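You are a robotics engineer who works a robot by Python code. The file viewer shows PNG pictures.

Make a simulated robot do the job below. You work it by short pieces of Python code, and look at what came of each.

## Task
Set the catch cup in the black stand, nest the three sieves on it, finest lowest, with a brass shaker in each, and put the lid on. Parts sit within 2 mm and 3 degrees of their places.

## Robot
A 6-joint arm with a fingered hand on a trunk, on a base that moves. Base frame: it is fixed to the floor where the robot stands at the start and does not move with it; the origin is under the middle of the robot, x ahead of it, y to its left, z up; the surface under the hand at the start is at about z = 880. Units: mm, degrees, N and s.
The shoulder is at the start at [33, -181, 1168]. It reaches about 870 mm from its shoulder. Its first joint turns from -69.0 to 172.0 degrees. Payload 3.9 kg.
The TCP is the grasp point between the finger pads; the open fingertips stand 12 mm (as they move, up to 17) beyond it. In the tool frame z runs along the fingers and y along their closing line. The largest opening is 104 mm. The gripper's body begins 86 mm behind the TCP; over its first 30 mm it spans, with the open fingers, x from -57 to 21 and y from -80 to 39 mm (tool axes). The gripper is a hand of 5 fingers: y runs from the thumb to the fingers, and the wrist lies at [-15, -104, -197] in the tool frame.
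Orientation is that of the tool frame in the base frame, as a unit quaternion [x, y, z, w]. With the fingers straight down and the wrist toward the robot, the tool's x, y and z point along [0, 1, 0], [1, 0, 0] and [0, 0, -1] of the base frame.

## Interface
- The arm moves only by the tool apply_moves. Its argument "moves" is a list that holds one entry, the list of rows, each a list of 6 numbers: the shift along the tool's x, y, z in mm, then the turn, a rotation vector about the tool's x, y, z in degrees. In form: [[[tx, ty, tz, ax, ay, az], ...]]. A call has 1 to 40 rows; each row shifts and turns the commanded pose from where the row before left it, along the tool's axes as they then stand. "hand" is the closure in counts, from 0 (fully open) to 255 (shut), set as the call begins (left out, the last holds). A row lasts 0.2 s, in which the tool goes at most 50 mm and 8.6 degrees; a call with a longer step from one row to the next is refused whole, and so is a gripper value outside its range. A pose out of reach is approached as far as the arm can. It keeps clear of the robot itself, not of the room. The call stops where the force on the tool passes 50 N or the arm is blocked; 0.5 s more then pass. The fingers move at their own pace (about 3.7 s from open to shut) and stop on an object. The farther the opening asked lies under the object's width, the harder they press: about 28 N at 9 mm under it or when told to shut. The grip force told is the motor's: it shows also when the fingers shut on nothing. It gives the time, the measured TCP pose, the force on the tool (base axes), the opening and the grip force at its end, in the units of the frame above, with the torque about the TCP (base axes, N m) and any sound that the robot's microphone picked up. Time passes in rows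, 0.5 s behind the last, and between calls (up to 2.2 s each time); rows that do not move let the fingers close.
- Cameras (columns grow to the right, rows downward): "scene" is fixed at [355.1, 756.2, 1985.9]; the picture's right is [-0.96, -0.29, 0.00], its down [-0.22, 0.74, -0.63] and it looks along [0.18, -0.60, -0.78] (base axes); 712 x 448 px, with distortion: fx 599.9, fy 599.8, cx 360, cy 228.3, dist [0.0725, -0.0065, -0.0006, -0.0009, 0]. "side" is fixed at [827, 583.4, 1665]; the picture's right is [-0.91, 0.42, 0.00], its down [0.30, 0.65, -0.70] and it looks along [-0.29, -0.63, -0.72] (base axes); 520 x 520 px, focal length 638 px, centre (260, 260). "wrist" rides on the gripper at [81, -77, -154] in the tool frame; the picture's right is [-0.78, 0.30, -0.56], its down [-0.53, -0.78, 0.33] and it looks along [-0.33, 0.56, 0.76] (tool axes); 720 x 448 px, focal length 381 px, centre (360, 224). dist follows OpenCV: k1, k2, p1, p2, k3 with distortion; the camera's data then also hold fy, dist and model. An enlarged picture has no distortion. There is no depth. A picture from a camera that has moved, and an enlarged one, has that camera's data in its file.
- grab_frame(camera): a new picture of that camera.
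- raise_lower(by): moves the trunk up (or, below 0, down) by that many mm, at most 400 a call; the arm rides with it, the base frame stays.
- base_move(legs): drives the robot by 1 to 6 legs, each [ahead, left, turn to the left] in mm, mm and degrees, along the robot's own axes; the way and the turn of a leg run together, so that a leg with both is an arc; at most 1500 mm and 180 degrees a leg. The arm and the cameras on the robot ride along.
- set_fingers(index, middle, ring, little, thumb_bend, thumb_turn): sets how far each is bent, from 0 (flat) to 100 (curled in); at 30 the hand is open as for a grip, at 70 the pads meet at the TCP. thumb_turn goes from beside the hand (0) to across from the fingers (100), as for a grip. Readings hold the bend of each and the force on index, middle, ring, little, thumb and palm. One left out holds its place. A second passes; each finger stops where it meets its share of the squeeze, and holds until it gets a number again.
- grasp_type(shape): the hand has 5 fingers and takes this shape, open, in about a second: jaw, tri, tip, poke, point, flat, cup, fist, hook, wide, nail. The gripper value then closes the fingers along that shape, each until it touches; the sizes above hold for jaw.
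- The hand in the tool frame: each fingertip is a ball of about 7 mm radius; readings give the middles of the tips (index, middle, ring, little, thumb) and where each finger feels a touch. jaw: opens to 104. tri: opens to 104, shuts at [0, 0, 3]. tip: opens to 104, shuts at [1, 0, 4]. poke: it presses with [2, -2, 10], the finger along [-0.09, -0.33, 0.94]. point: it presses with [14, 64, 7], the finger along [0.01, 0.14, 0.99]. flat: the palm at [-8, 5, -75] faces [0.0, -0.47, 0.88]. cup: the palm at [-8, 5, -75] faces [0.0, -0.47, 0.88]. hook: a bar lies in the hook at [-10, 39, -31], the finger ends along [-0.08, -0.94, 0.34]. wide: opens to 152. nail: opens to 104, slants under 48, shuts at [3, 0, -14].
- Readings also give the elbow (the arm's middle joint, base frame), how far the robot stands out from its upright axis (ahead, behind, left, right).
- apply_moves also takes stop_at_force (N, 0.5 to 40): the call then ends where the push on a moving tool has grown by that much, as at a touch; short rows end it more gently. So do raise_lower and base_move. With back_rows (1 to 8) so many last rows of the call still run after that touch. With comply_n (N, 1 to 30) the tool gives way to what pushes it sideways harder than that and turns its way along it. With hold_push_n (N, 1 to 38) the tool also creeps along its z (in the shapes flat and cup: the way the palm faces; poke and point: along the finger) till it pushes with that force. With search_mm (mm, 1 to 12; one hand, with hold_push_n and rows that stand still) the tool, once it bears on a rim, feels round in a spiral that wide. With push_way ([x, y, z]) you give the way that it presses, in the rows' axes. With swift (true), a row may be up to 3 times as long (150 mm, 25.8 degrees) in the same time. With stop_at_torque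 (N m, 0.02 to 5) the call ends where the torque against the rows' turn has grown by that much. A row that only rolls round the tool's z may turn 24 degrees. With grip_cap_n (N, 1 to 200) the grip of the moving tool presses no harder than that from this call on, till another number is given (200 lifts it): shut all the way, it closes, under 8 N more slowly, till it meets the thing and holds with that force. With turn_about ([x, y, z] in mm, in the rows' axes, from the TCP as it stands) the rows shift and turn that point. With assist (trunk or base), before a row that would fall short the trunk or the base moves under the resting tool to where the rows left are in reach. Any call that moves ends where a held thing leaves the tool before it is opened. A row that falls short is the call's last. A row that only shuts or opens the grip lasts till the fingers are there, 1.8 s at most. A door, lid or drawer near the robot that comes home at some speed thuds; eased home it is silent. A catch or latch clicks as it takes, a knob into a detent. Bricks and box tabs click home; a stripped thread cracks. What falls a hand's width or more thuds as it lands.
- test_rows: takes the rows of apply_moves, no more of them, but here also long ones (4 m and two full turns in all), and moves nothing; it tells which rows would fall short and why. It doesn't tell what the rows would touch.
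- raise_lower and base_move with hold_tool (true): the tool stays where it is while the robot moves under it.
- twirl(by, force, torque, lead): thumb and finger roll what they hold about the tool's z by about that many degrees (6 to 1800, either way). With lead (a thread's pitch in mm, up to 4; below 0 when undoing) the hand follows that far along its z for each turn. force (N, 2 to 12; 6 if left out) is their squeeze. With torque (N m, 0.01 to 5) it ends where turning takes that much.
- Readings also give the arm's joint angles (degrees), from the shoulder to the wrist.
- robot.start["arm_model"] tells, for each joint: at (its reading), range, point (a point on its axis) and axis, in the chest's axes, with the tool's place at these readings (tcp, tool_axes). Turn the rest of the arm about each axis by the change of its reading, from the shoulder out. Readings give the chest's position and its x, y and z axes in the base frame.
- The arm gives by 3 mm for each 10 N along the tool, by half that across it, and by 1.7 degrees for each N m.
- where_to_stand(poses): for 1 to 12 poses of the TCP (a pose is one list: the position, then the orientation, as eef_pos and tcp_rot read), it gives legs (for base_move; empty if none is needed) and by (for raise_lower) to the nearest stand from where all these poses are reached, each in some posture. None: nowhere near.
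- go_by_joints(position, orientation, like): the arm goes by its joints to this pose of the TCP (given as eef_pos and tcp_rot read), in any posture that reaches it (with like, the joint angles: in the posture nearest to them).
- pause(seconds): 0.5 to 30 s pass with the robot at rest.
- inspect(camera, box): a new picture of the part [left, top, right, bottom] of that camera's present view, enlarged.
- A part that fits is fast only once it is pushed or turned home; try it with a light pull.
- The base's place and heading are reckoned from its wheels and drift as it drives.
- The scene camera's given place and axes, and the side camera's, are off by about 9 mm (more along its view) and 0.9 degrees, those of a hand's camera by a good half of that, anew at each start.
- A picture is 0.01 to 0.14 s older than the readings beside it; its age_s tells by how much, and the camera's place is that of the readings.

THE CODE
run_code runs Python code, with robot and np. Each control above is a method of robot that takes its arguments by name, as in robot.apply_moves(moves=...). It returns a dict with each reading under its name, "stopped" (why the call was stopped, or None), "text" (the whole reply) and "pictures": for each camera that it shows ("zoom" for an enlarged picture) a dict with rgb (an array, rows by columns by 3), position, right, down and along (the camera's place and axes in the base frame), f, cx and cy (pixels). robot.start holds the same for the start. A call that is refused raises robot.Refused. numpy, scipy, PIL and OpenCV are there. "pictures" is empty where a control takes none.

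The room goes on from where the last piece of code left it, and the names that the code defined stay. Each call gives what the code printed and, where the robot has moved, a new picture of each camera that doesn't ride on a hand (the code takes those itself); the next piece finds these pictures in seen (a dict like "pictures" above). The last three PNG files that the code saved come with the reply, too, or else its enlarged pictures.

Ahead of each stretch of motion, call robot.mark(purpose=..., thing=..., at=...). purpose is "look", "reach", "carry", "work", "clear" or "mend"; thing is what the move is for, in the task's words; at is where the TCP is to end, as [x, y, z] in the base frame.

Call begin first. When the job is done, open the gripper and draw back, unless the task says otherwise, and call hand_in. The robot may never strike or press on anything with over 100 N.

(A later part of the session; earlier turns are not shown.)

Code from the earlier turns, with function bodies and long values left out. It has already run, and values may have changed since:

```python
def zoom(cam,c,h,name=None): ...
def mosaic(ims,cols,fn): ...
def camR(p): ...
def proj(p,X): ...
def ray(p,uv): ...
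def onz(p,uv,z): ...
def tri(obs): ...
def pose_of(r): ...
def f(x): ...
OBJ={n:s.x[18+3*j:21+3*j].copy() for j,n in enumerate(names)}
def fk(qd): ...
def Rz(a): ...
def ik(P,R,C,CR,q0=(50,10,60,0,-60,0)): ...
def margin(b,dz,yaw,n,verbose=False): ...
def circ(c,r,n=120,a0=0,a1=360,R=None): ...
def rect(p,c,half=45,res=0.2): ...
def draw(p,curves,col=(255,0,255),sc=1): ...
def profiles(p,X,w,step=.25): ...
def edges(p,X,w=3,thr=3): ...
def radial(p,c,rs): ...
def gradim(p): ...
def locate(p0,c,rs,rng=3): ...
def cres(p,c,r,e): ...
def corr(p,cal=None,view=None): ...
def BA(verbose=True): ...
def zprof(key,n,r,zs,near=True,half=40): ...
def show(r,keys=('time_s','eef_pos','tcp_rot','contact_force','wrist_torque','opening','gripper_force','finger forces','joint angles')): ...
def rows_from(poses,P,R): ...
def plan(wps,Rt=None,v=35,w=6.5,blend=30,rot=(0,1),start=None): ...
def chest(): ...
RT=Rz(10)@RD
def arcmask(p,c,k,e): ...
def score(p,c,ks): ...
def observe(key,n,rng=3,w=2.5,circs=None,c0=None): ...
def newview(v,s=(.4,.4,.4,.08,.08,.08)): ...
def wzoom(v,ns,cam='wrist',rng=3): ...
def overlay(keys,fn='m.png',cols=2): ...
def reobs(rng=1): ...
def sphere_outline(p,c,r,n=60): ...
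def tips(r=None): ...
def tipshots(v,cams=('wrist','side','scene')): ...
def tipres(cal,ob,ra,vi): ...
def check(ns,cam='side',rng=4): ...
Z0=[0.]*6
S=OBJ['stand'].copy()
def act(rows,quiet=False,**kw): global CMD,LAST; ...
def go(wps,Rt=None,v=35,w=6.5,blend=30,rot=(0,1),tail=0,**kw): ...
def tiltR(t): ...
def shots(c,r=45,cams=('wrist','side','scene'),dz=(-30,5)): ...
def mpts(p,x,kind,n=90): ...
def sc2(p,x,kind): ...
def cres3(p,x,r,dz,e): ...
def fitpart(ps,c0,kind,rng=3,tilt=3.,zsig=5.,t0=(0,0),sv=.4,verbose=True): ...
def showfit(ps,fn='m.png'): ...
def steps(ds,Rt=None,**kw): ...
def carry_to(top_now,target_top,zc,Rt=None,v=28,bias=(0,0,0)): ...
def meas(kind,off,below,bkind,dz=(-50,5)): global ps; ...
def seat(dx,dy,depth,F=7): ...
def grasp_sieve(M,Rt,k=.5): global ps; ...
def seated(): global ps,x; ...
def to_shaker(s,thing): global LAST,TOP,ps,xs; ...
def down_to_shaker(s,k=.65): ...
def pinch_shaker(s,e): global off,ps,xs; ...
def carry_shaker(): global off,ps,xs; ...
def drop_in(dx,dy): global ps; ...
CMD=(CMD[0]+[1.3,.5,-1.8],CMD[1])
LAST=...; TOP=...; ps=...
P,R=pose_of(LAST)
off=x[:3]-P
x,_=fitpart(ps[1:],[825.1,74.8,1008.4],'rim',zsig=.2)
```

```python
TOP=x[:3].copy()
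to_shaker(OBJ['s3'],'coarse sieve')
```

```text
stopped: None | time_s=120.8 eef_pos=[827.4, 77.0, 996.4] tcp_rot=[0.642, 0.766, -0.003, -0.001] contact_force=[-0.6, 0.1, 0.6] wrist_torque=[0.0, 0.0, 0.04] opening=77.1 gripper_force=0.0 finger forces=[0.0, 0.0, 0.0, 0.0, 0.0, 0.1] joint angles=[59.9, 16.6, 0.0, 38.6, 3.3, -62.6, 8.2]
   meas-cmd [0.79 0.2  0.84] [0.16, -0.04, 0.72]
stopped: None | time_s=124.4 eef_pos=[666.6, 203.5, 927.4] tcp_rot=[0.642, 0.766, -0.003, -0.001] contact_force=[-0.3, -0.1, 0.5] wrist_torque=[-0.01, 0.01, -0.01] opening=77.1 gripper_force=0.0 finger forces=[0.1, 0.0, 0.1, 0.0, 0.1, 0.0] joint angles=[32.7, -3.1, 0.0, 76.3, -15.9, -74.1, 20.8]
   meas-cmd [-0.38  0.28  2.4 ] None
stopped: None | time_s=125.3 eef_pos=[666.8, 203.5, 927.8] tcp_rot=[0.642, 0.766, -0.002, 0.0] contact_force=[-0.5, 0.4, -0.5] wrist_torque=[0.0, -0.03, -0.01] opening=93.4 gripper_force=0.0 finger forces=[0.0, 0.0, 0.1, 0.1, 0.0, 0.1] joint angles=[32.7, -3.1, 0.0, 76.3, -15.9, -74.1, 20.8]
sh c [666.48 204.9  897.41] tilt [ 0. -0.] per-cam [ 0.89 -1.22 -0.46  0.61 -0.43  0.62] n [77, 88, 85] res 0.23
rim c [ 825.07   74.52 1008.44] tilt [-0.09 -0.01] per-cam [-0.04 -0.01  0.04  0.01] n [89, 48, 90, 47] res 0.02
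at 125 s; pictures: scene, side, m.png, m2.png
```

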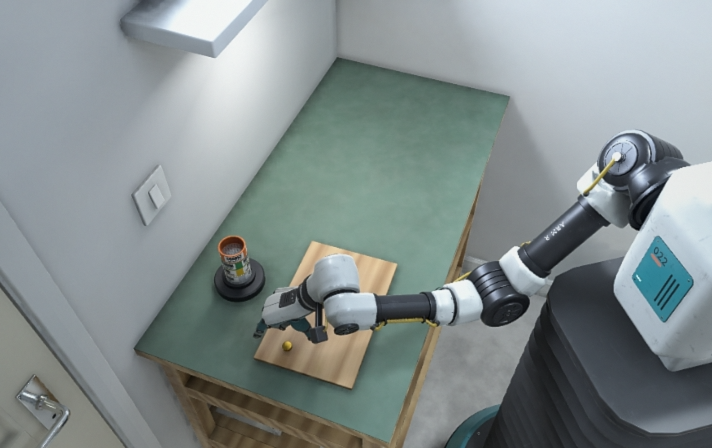

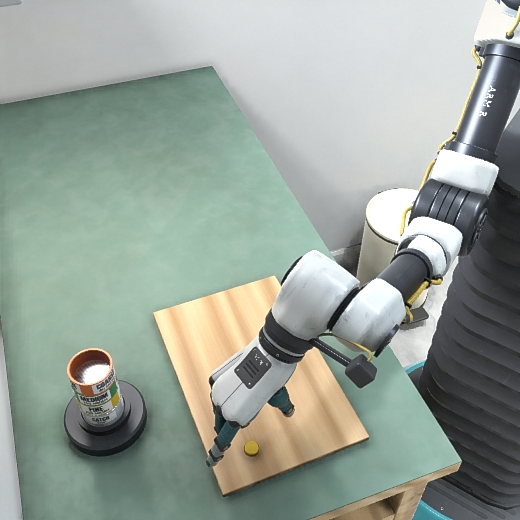

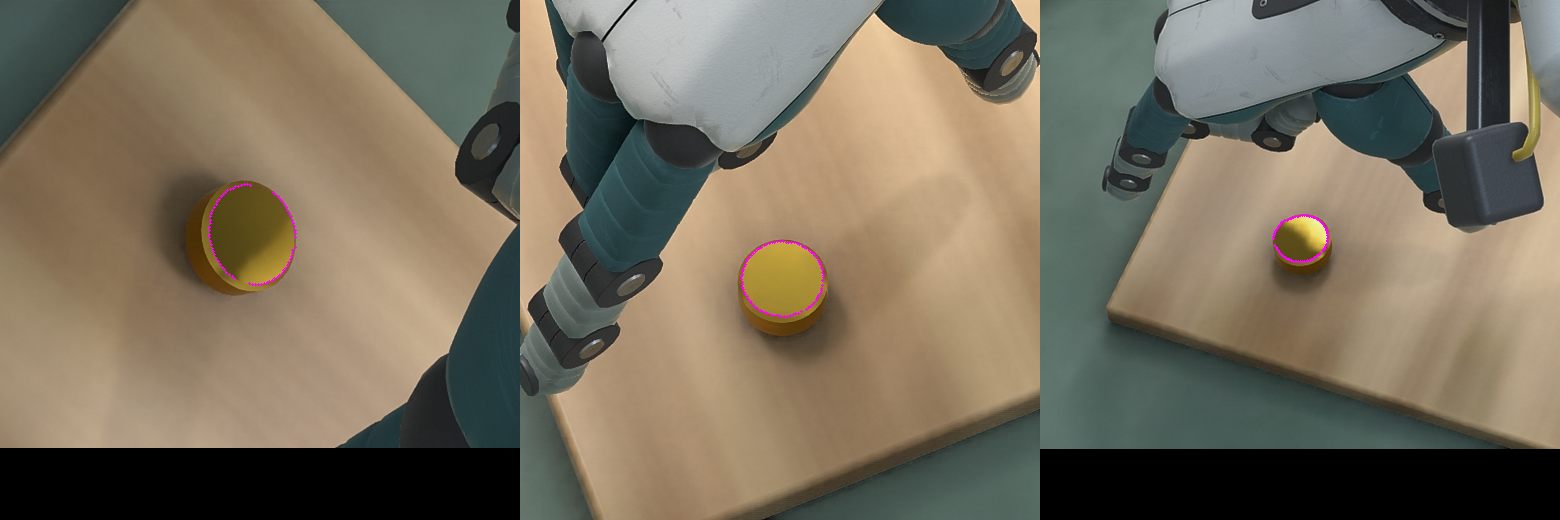

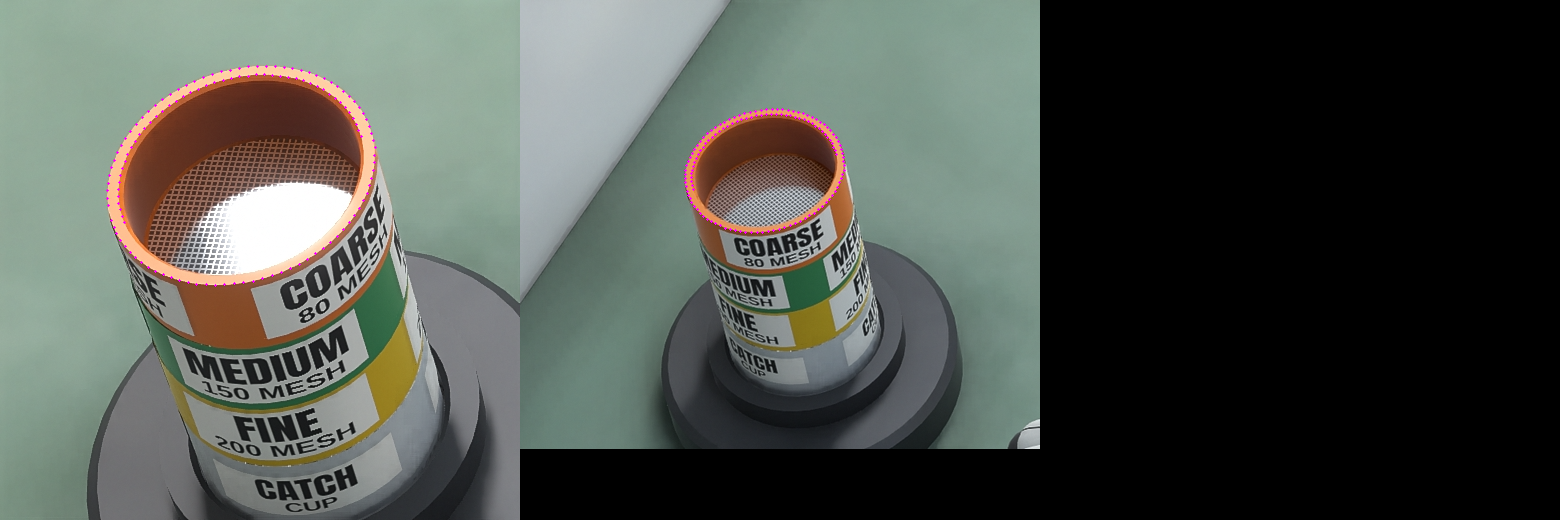

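```python
s=np.array([666.2,205.4,897.4])
e=down_to_shaker(s)
if not LAST['stopped'] and pinch_shaker(s,e) and 13<LAST['opening']<19:
    carry_shaker()
```

```text
stopped: None | time_s=128.6 eef_pos=[668.4, 202.4, 882.0] tcp_rot=[0.642, 0.766, -0.003, -0.001] contact_force=[0.0, 0.5, 1.4] wrist_torque=[0.0, 0.01, 0.0] opening=31.2 gripper_force=0.1 finger forces=[0.6, 0.0, 0.1, 0.0, 0.0, 0.1] joint angles=[31.0, -2.5, 0.0, 70.4, -16.1, -66.8, 22.8]
   meas-cmd [ 1.22 -0.58  0.8 ] None
shaker in tool [  3.3   -1.73 -15.4 ] [[1.7, 23.1, -14.2], [-8.8, -3.7, -47.3], [-24.5, -7.6, -55.0], [-36.8, -7.7, -61.7], [1.6, -22.7, -14.5]]
stopped: None | time_s=130.1 eef_pos=[667.0, 202.5, 881.8] tcp_rot=[0.642, 0.767, 0.001, 0.0] contact_force=[-0.1, -1.1, 4.2] wrist_torque=[0.03, -0.12, -0.05] opening=30.4 gripper_force=0.1 finger forces=[4.4, 0.0, 0.0, 0.1, 0.1, 0.0] joint angles=[31.0, -2.6, 0.0, 70.3, -16.2, -66.3, 23.0]
   meas-cmd [0. 0. 0.] [0.09, -0.94, 3.24]
shaker in tool [  3.02  -0.25 -15.6 ] [[6.2, 18.1, -6.1], None, None, None, None]
stopped: None | time_s=132.1 eef_pos=[666.3, 203.1, 882.4] tcp_rot=[0.642, 0.766, 0.0, 0.0] contact_force=[0.5, -1.1, 4.6] wrist_torque=[0.0, -0.06, 0.0] opening=15.8 gripper_force=4.6 finger forces=[7.4, 0.0, 0.0, 0.0, 5.5, 0.0] joint angles=[31.0, -2.6, 0.0, 70.2, -16.2, -66.4, 23.0]
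   meas-cmd [0. 0. 0.] [0.72, -0.16, 2.83]
[[2.2, 14.0, -14.6], [-8.4, -3.0, -57.1], [-25.7, -7.3, -63.3], [-37.3, -7.1, -68.1], [2.8, -15.7, -14.7]] [[4.0, 12.4, -11.1], None, None, None, [3.3, -9.1, -14.2]]
sh c [666.33 205.72 897.4 ] tilt [0.62 0.66] per-cam [ 0.11 -0.52 -0.06  0.22 -0.05  0.3 ] n [64, 65, 63] res 0.16
off [ 0.03  2.62 15.  ] [  2.57   0.49 -15.  ]
stopped: None | time_s=136.7 eef_pos=[826.9, 71.4, 1007.5] tcp_rot=[0.642, 0.767, -0.003, -0.001] contact_force=[-0.8, -0.3, 0.2] wrist_torque=[-0.01, -0.03, 0.02] opening=15.0 gripper_force=5.0 finger forces=[5.0, 0.1, 0.0, 0.1, 4.8, 0.0] joint angles=[59.6, 17.3, 0.0, 41.1, 4.0, -64.7, 7.8]
   meas-cmd [ 1.11 -0.81 -1.94] [0.07, 0.17, -0.26]
[[2.2, 14.0, -14.6], [-8.4, -3.0, -57.1], [-25.1, -5.3, -64.2], [-36.6, -5.9, -68.7], [2.8, -15.7, -14.7]] [[3.2, 8.8, -12.0], None, None, None, [2.3, -9.9, -12.3]]
sh c [ 826.61   74.27 1022.47] tilt [-1.64 -1.24] per-cam [ 0.26 -0.75 -0.07  0.44 -0.19  0.31] n [65, 67, 51] res 0.23
[ 1.53 -0.25 14.03]
at 137 s; pictures: scene, side, m.png
```

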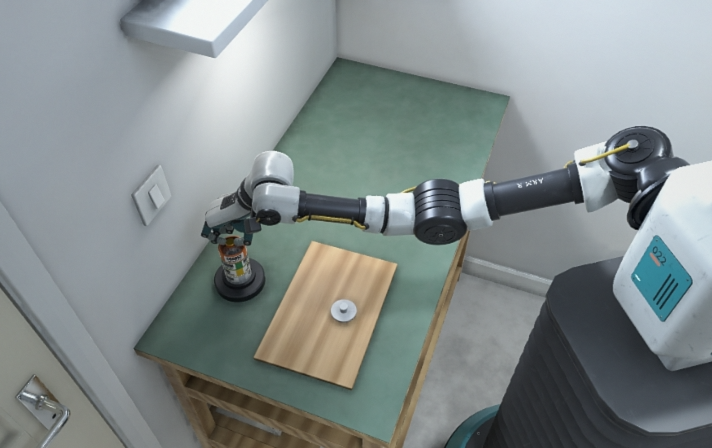

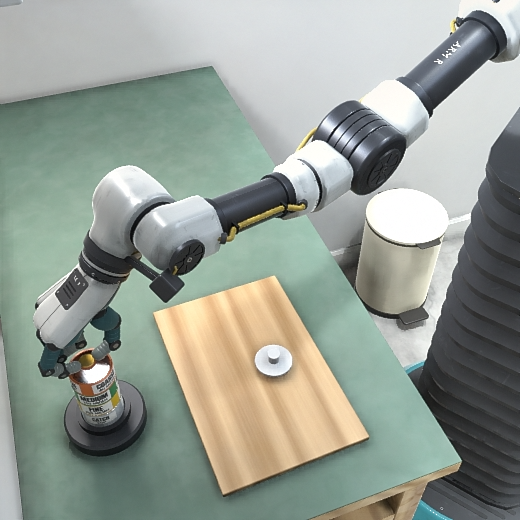

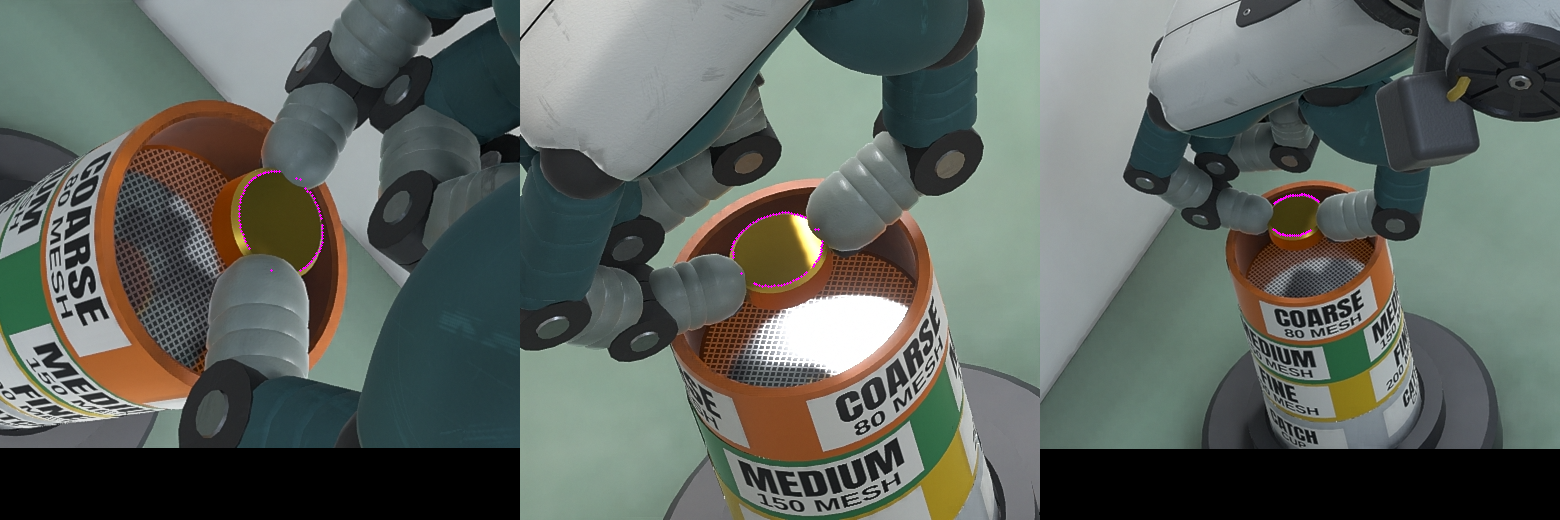

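```python
steps([(-1,0,-1.6),(-1,0,-1.3),(0,0,-.7)],stop_at_force=2.5)
robot.mark(purpose='clear',thing='brass shaker',at=list(CMD[0]+[0,0,30]))
act([Z0]*1,hand=185)
ps=shots(TOP,36,dz=(-25,15));showfit(ps)
```

```text
stopped: None | time_s=137.7 eef_pos=[824.3, 71.5, 1002.5] tcp_rot=[0.642, 0.767, -0.003, -0.001] contact_force=[-0.3, 0.2, 0.2] wrist_torque=[0.02, 0.04, 0.0] opening=14.8 gripper_force=4.8 finger forces=[4.9, 0.0, 0.0, 0.1, 4.8, 0.0] joint angles=[58.6, 17.3, 0.0, 42.3, 4.0, -64.9, 8.1]
   meas-cmd [ 0.51 -0.71 -3.34] None
stopped: None | time_s=139.1 eef_pos=[824.3, 71.7, 1002.8] tcp_rot=[0.642, 0.767, -0.003, -0.001] contact_force=[0.3, -0.2, -0.1] wrist_torque=[0.0, -0.03, 0.03] opening=28.4 gripper_force=0.3 finger forces=[0.0, 0.0, 0.1, 0.1, 0.1, 0.0] joint angles=[58.6, 17.2, 0.0, 42.3, 4.0, -64.9, 8.1]
   meas-cmd [ 0.51 -0.51 -3.04] [0.04, -0.08, -0.16]
at 139 s; pictures: scene, side, m.png
```

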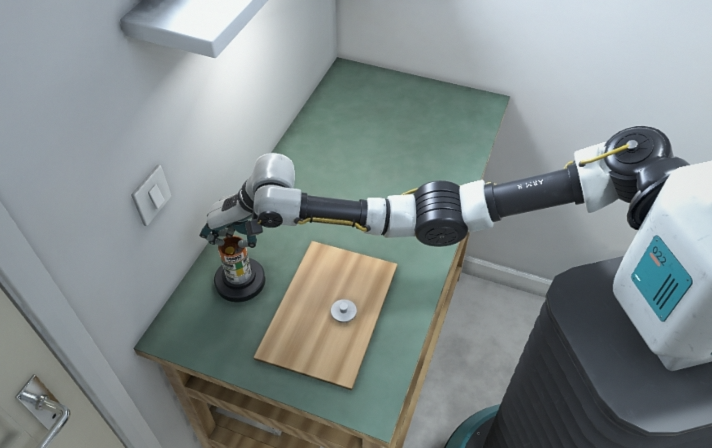

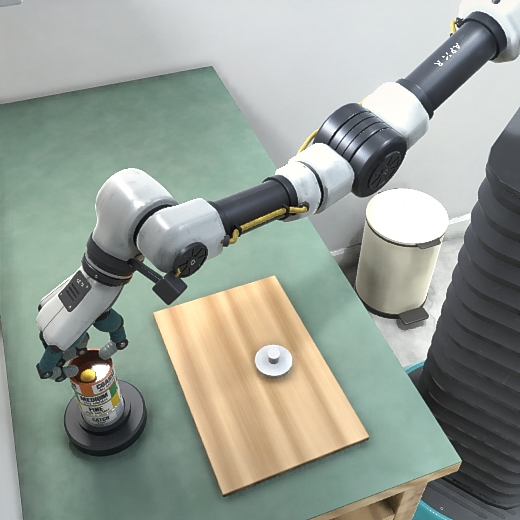

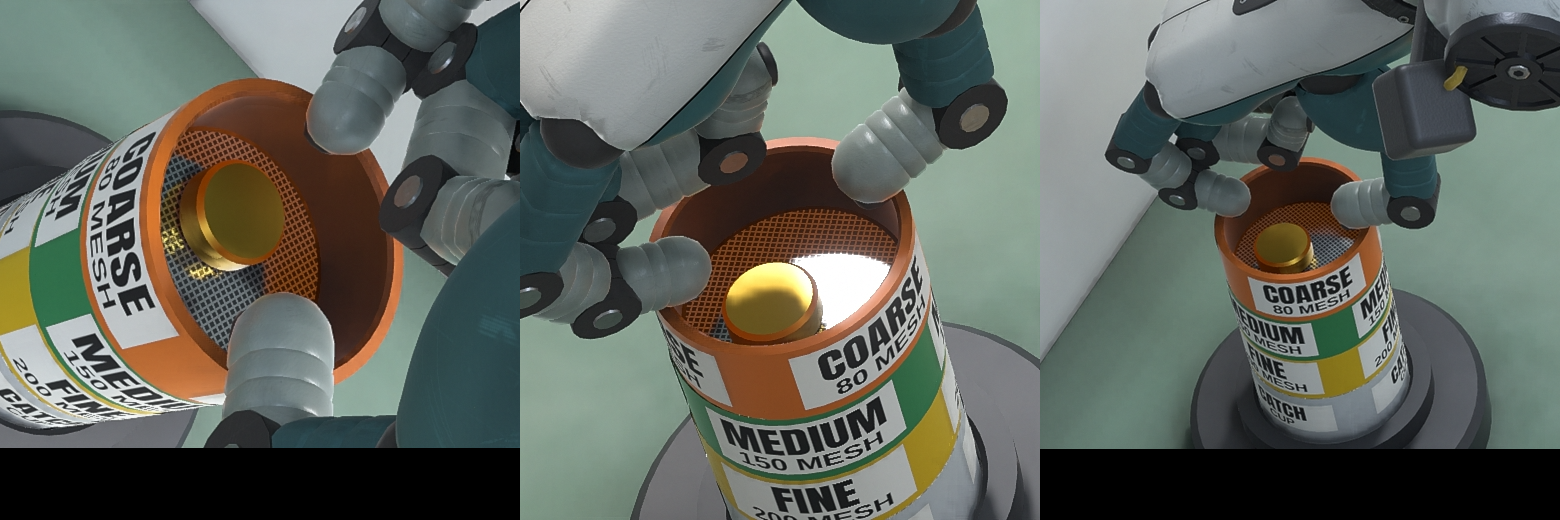

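```python
X=onz(ps[0],(343,212),TOP[2]-12.5)[0];xs,_=fitpart(ps,X,'sh',zsig=1.5,tilt=5);print(xs[:3]-TOP)
L=OBJ['lid'].copy()
if xs[2]-TOP[2]<-11 and np.linalg.norm(xs[3:])<5:
    wps=[(CMD[0][0],CMD[0][1],1036),(715,83,1032),(L[0]-1,L[1],975),(L[0]-1,L[1],945)]
    robot.mark(purpose='reach',thing='lid',at=[L[0]-1,L[1],912])
    go(wps,RT,v=32,blend=25,hand=150)
    LAST=robot.grasp_type(shape='tri');show(LAST)
    ps=shots(L,40);xl,_=fitpart(ps,L,'lid',rng=4,zsig=.2);showfit(ps)
    ps=shots(TOP,40,cams=('side','scene'));x,_=fitpart(ps,TOP,'rim',zsig=.2);TOP=x[:3];showfit(ps,'m2.png')
```

```text
sh c [830.52  76.66 995.07] tilt [-0.29 -0.29] per-cam [-0.15 -0.6  -0.05  0.31  0.21  0.29] n [76, 89, 80] res 0.21
[  5.44   2.13 -13.36]
stopped: None | time_s=142.7 eef_pos=[580.6, 94.8, 943.8] tcp_rot=[0.642, 0.767, -0.003, -0.001] contact_force=[-0.3, 0.4, 0.8] wrist_torque=[0.02, 0.05, 0.01] opening=42.1 gripper_force=0.0 finger forces=[0.0, 0.0, 0.0, 0.1, 0.1, 0.0] joint angles=[12.7, 6.2, 0.0, 110.2, -6.5, -87.9, 19.2]
   meas-cmd [ 2.63 -0.01 -1.2 ] None
stopped: None | time_s=143.6 eef_pos=[580.7, 94.7, 944.0] tcp_rot=[0.642, 0.767, -0.003, -0.001] contact_force=[-0.4, -0.7, -0.7] wrist_torque=[0.01, 0.0, 0.01] opening=98.9 gripper_force=0.0 finger forces=[0.1, 0.0, 0.0, 0.0, 0.0, 0.1] joint angles=[12.7, 6.2, 0.0, 110.2, -6.5, -88.0, 19.2]
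lid c [579.01  95.16 915.05] tilt [-0.25 -0.13] per-cam [ 0.22  0.4  -0.2  -0.17 -0.03 -0.23] n [82, 48, 38, 86, 48, 38, 88, 47, 35] res 0.26
rim c [ 825.04   74.48 1008.45] tilt [-0.08 -0.03] per-cam [-0.03 -0.    0.03  0.  ] n [90, 48, 90, 47] res 0.01
at 144 s; pictures: scene, side, m.png, m2.png
```

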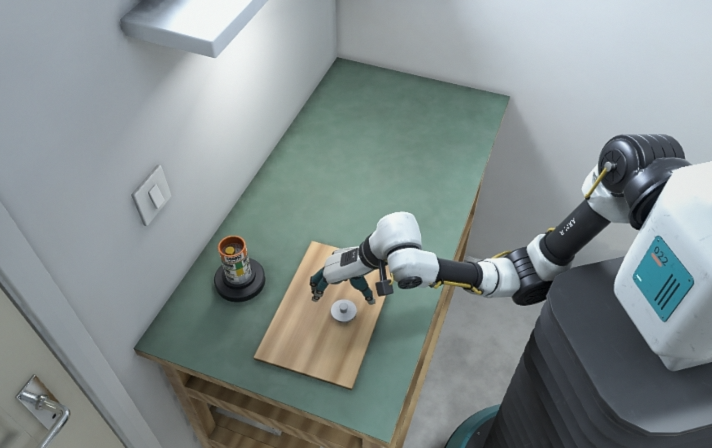

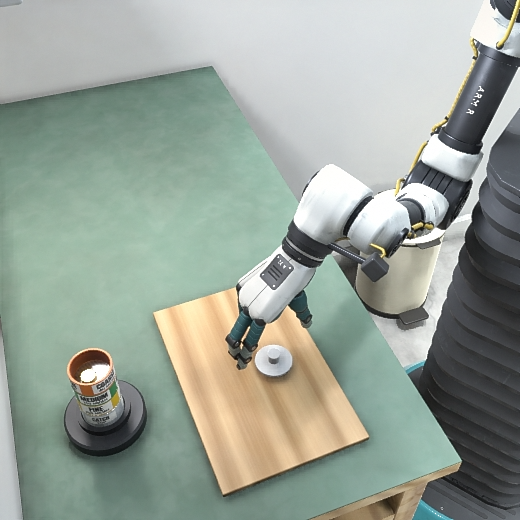

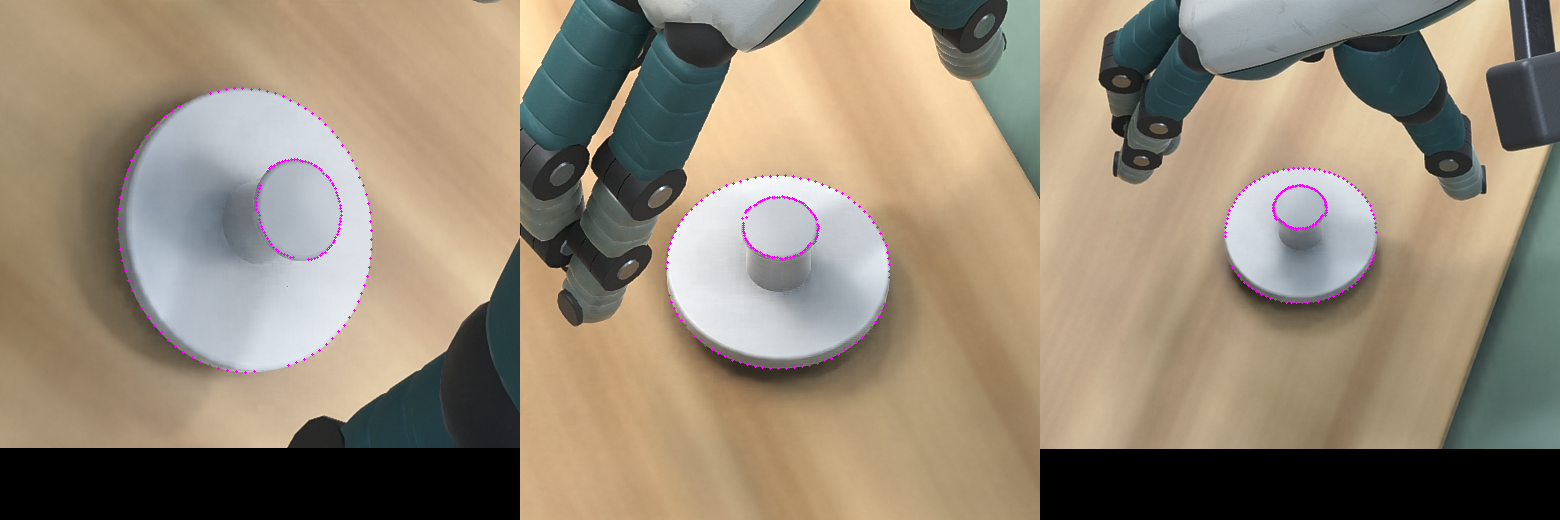

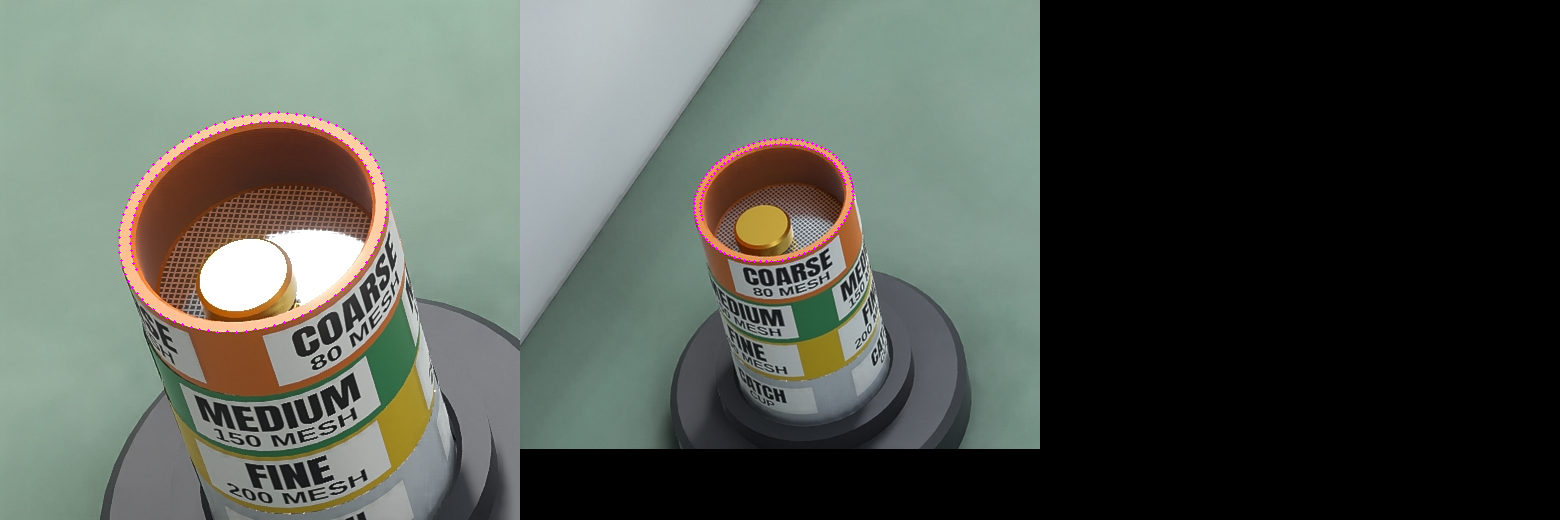

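```python
L=np.array([579.0,95.0,914.8])
go([CMD[0]+[-1.3,.1,-32]],RT,v=4.5,hand=165,stop_at_force=3)
P,R=pose_of(LAST);e=R.T@(L-P);print('knob in tool',e,LAST['fingertips'])
if not LAST['stopped'] and abs(e[0])<2.5 and abs(e[1])<3.5:
    dz=min(0,(911.5-P[2])*.7)
    steps([(0,0,dz)]+[(0,0,0)]*3,hand=255,grip_cap_n=8);print(LAST['fingertips'],LAST.get('touch'))
ps=shots(L,40);xl,_=fitpart(ps,L,'lid',rng=4,zsig=.5);showfit(ps)
```

```text
stopped: None | time_s=145.8 eef_pos=[578.0, 94.2, 909.1] tcp_rot=[0.642, 0.767, -0.003, -0.001] contact_force=[-0.1, -0.6, 1.3] wrist_torque=[0.01, 0.02, 0.02] opening=37.7 gripper_force=0.1 finger forces=[0.0, 0.0, 0.0, 0.0, 0.1, 0.0] joint angles=[9.9, 5.6, 0.0, 107.3, -7.2, -82.2, 20.0]
   meas-cmd [ 1.33 -0.71 -3.9 ] None
knob in tool [ 0.6   1.09 -5.71] [[9.1, 24.5, 4.1], [-9.3, 25.6, 4.5], [-25.5, -7.4, -55.0], [-36.5, -7.9, -61.8], [0.1, -25.4, 2.4]]
stopped: None | time_s=148.6 eef_pos=[577.9, 94.2, 909.2] tcp_rot=[0.642, 0.767, -0.003, -0.001] contact_force=[-0.6, -0.1, -0.2] wrist_torque=[-0.01, -0.03, -0.03] opening=8.7 gripper_force=7.4 finger forces=[3.7, 2.9, 0.0, 0.0, 6.6, 0.0] joint angles=[9.9, 5.6, 0.0, 107.3, -7.2, -82.2, 19.9]
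   meas-cmd [ 1.23 -0.71 -3.8 ] [0.01, -0.1, 0.2]
[[9.2, 11.7, 3.8], [-8.7, 8.9, 4.9], [-25.3, -5.3, -64.9], [-37.2, -6.2, -70.3], [-0.1, -13.1, 3.2]] [[5.5, 7.2, 3.5], [-5.1, 5.5, 4.2], None, None, [1.2, -8.0, 3.3]]
lid c [577.91  95.36 915.96] tilt [-0.5 -0.1] per-cam [ 0.14 -0.82  0.05  0.43 -0.19  0.39] n [70, 15, 37, 52, 20, 38, 62, 18, 37] res 0.44
at 149 s; pictures: scene, side, m.png
```

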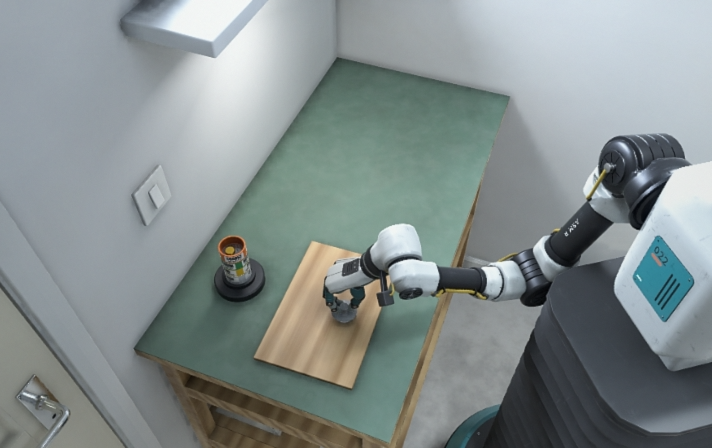

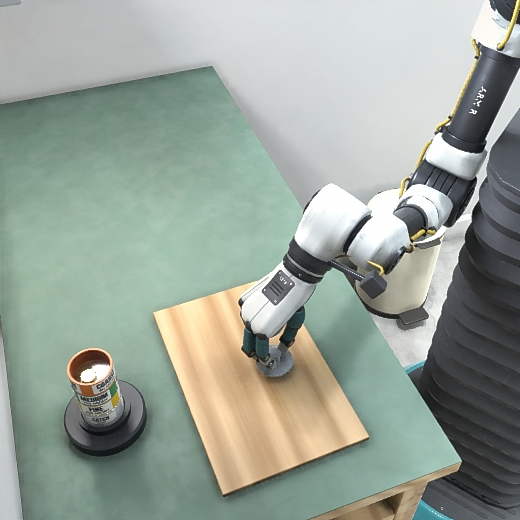

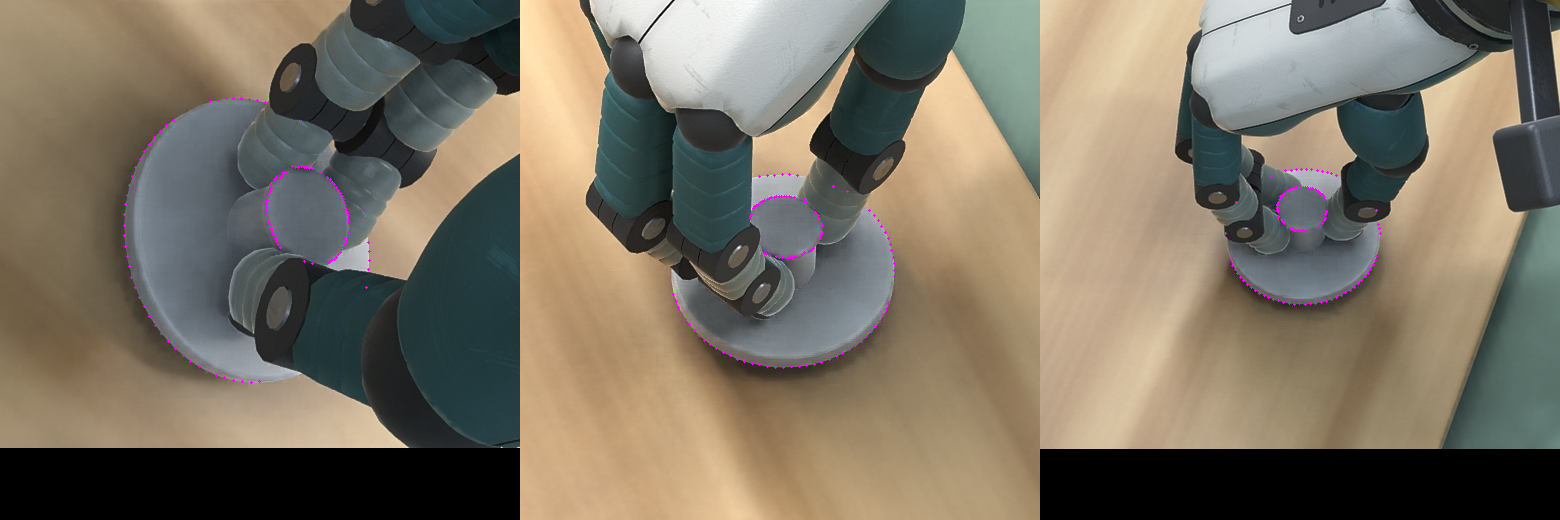

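```python
P,R=pose_of(LAST);off=np.array([578.0,94.9,915.1])-P
G=TOP+[0,0,32]-off+[-.8,.5,1.5];u=(G-P)[:2];u/=np.linalg.norm(u);zc=G[2]+18
robot.mark(purpose='carry',thing='lid',at=[825,74,1023])
go([(CMD[0][0],CMD[0][1],965),np.r_[G[:2]-u*95,zc],(G[0],G[1],zc),G],RT,v=26,blend=30,tail=3)
x=meas('lid',off,TOP,'cupnear')
```

```text
stopped: None | time_s=153.0 eef_pos=[823.8, 73.3, 1034.0] tcp_rot=[0.642, 0.767, -0.003, -0.001] contact_force=[0.2, -0.5, 0.1] wrist_torque=[0.04, 0.02, -0.01] opening=8.6 gripper_force=8.1 finger forces=[4.2, 3.0, 0.0, 0.0, 8.1, 0.0] joint angles=[60.1, 17.4, 0.0, 45.2, 3.9, -69.3, 7.9]
   meas-cmd [-0.34 -0.98 -2.05] [-0.25, 0.11, -0.08]
lid c [ 826.37   74.63 1037.32] tilt [-0.11  0.2 ] per-cam [ 0.26 -0.81 -0.23  0.38 -0.03  0.43] n [65, 17, 36, 70, 23, 32, 72, 18, 34] res 0.42
cupnear c [ 824.48   75.31 1008.4 ] tilt [-0. -0.] per-cam [-0.03 -1.36  0.45  0.78 -0.42  0.59] n [29, 29, 24] res 0.21
foot - below per cam
 [[ 2.09 -0.18  2.92]
 [ 1.12 -1.13  2.92]
 [ 2.2  -0.89  2.92]] 
foot - known [1.23 0.1  2.87]
at 153 s; pictures: scene, side, m.png
```

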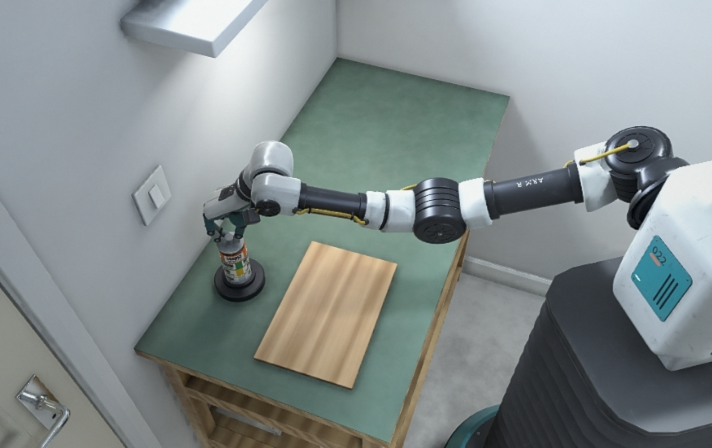

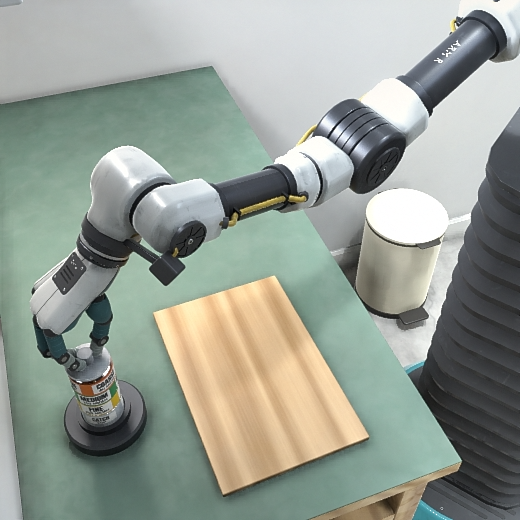

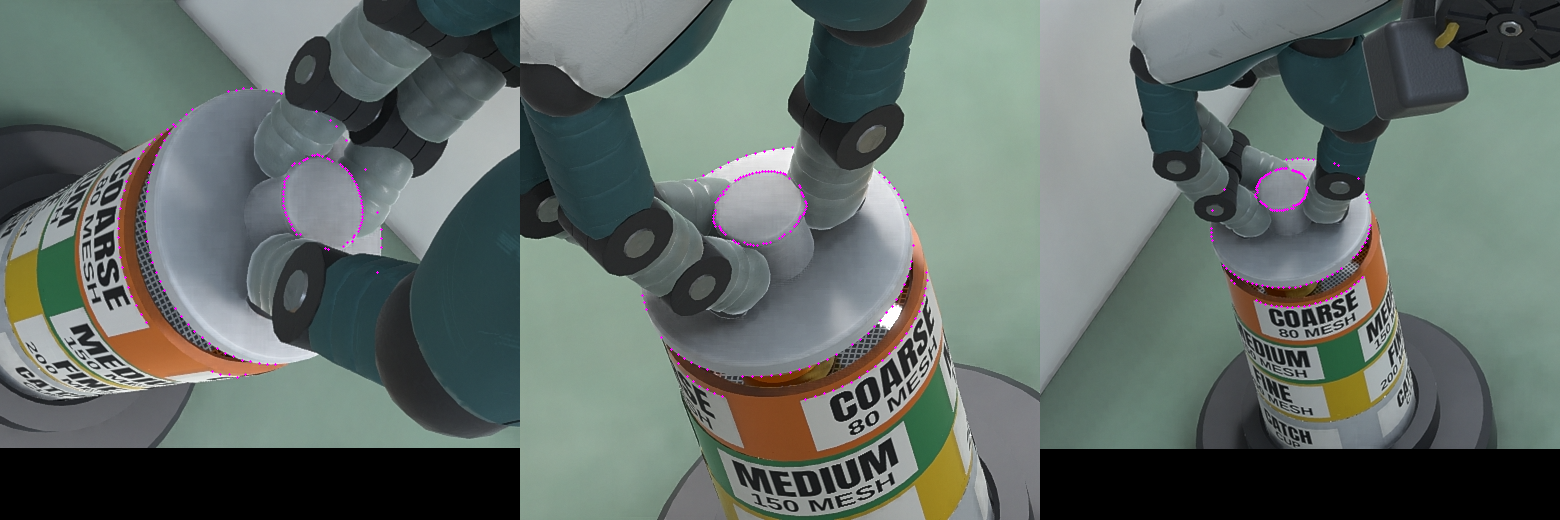

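```python
P,R=pose_of(LAST);off=x[:3]-P
steps([(-.6,-.1,-.8),(-.4,-.1,-1.2),(0,0,-1.8),(0,0,-2),(0,0,-2),(0,0,-1.6),(0,0,-1),(0,0,-.6),(0,0,0),(0,0,0)],stop_at_force=7)
P,R=pose_of(LAST);ps=shots(P+off,40,dz=(-50,5));x,_=fitpart(ps,TOP+[0,0,20],'lid',zsig=1.5);print('vs below',x[:3]-TOP,'vs stand',x[:3]-S);showfit(ps)
```

```text
stopped: None | time_s=155.2 eef_pos=[824.4, 73.2, 1024.3] tcp_rot=[0.642, 0.766, -0.001, -0.001] contact_force=[-0.5, -0.2, 3.6] wrist_torque=[0.01, 0.0, 0.03] opening=7.9 gripper_force=7.6 finger forces=[5.2, 4.1, 0.0, 0.0, 9.6, 0.0] joint angles=[59.4, 17.4, 0.0, 44.5, 4.0, -67.9, 8.1]
   meas-cmd [ 1.26 -0.88 -0.75] [0.15, 0.42, 2.8]
lid c [ 825.3    74.54 1028.12] tilt [-0.42 -0.34] per-cam [-0.36 -0.13  0.13  0.09  0.23  0.04] n [64, 14, 37, 71, 23, 37, 77, 23, 37] res 0.45
vs below [ 0.26  0.06 19.67] vs stand [ -0.16   0.52 116.72]
at 155 s; pictures: scene, side, m.png
```

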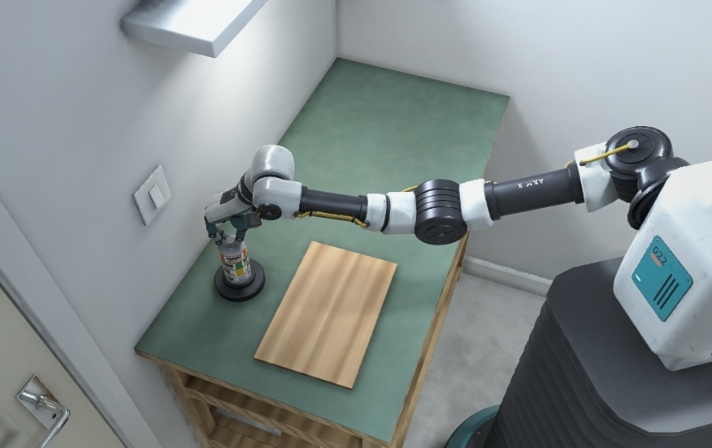

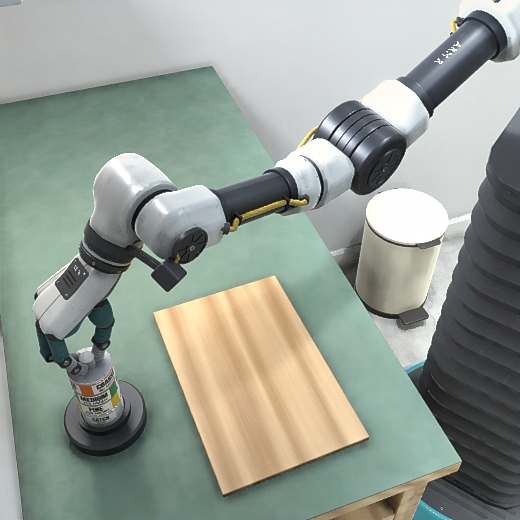

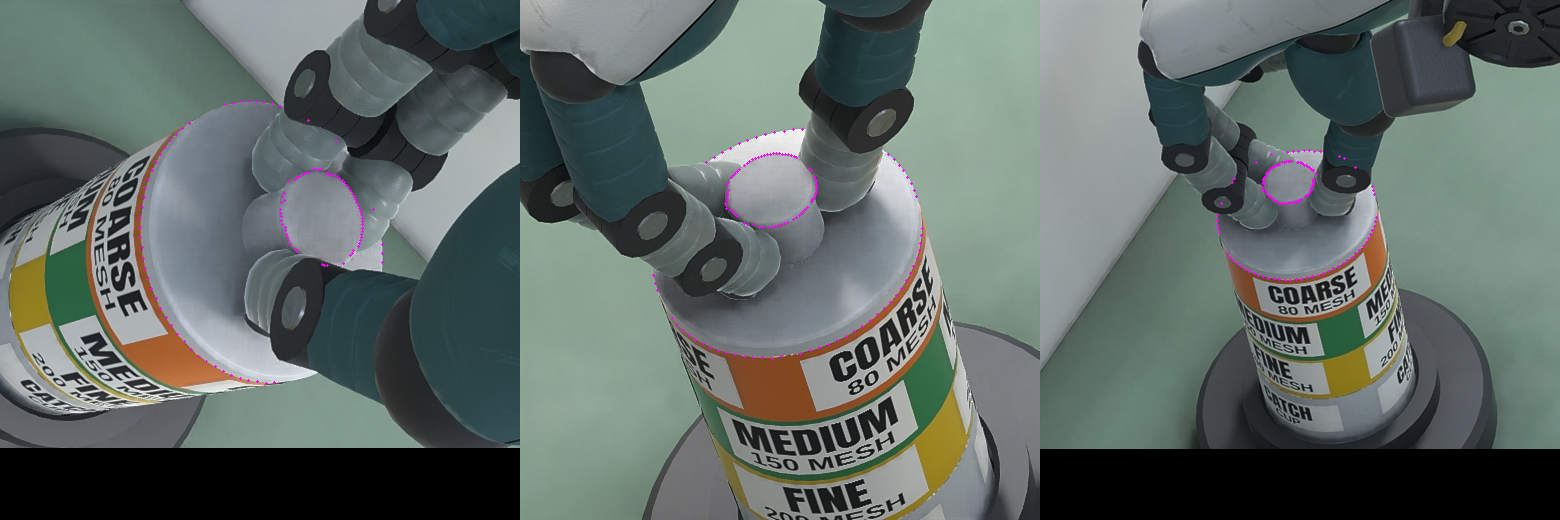

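```python
robot.mark(purpose='clear',thing='lid',at=[720,40,1110])
steps([(0,0,0),(0,0,1)],hand=150)
go([(CMD[0][0],CMD[0][1],1075),(720,40,1110)],RT,v=24,blend=25,hand=0)
ps=shots(TOP,56,dz=(-125,25),cams=('side','scene'))
x,_=fitpart(ps,S,'stand',tilt=.05,zsig=.1);Sn=x[:3]
ps2=shots(TOP,36,dz=(-85,22),cams=('side','scene'))
x,_=fitpart(ps2,TOP+[0,0,19.7],'lid',zsig=.3);print('lid vs stand',x[:3]-Sn)
for z in [936.35,960.35,984.4,1008.4]:
    y,_=fitpart(ps2,[825.3,74.3,z],'cupnear',tilt=.05,zsig=.02,rng=.8,verbose=False);print(z,y[:2]-Sn[:2])
for p in ps2:p['marks']=[]
pw=shots(TOP,45,dz=(-110,25),cams=('wrist',))
showfit(ps2+pw)
```

```text
stopped: None | time_s=157.4 eef_pos=[824.1, 73.5, 1023.5] tcp_rot=[0.642, 0.766, -0.002, 0.0] contact_force=[-0.2, -0.3, 1.8] wrist_torque=[0.01, -0.06, 0.01] opening=43.2 gripper_force=0.0 finger forces=[0.0, 2.6, 0.0, 0.0, 0.0, 0.1] joint angles=[59.3, 17.2, 0.0, 44.7, 3.7, -67.9, 8.2]
   meas-cmd [ 0.96 -0.58 -2.55] None
stopped: None | time_s=159.7 eef_pos=[719.5, 40.0, 1107.7] tcp_rot=[0.642, 0.766, -0.003, -0.001] contact_force=[-0.4, 0.1, 0.3] wrist_torque=[0.0, 0.0, 0.04] opening=95.8 gripper_force=0.2 finger forces=[0.0, 0.0, 0.1, 0.0, 0.0, 0.0] joint angles=[43.6, 23.8, 0.0, 90.7, 11.5, -98.5, 14.9]
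   meas-cmd [-0.5  0.  -2.3] None
stand c [825.48  74.02 911.4 ] tilt [-0. -0.] per-cam [-0.01  0.01  0.01 -0.01] n [38, 66, 37, 63] res 0.02
lid c [ 824.6    73.58 1028.13] tilt [ 0.03 -0.24] per-cam [-0.05 -0.    0.05  0.  ] n [78, 48, 37, 74, 47, 36] res 0.25
lid vs stand [ -0.88  -0.43 116.73]
936.35 [-0.08 -0.46]
960.35 [-0.65 -0.47]
984.4 [-0.29  0.2 ]
1008.4 [-0.83 -0.2 ]
at 162 s; pictures: scene, side, m.png
```

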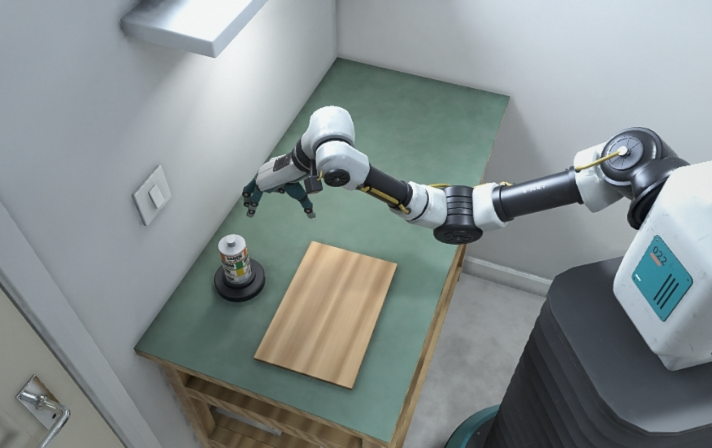

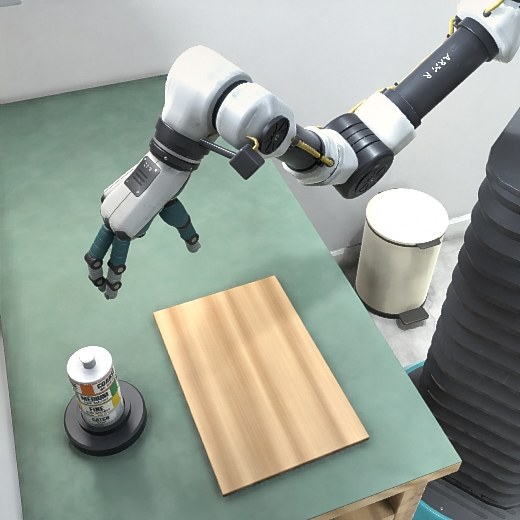

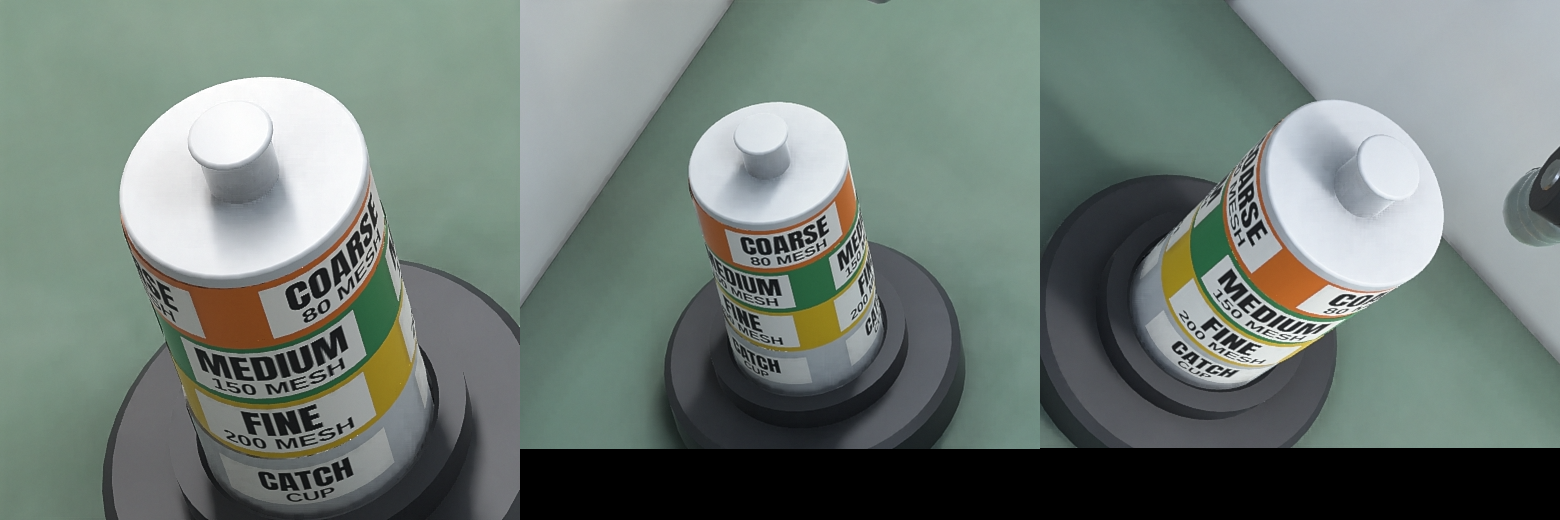

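Request:
hand_in()

```text
Handed in.
```

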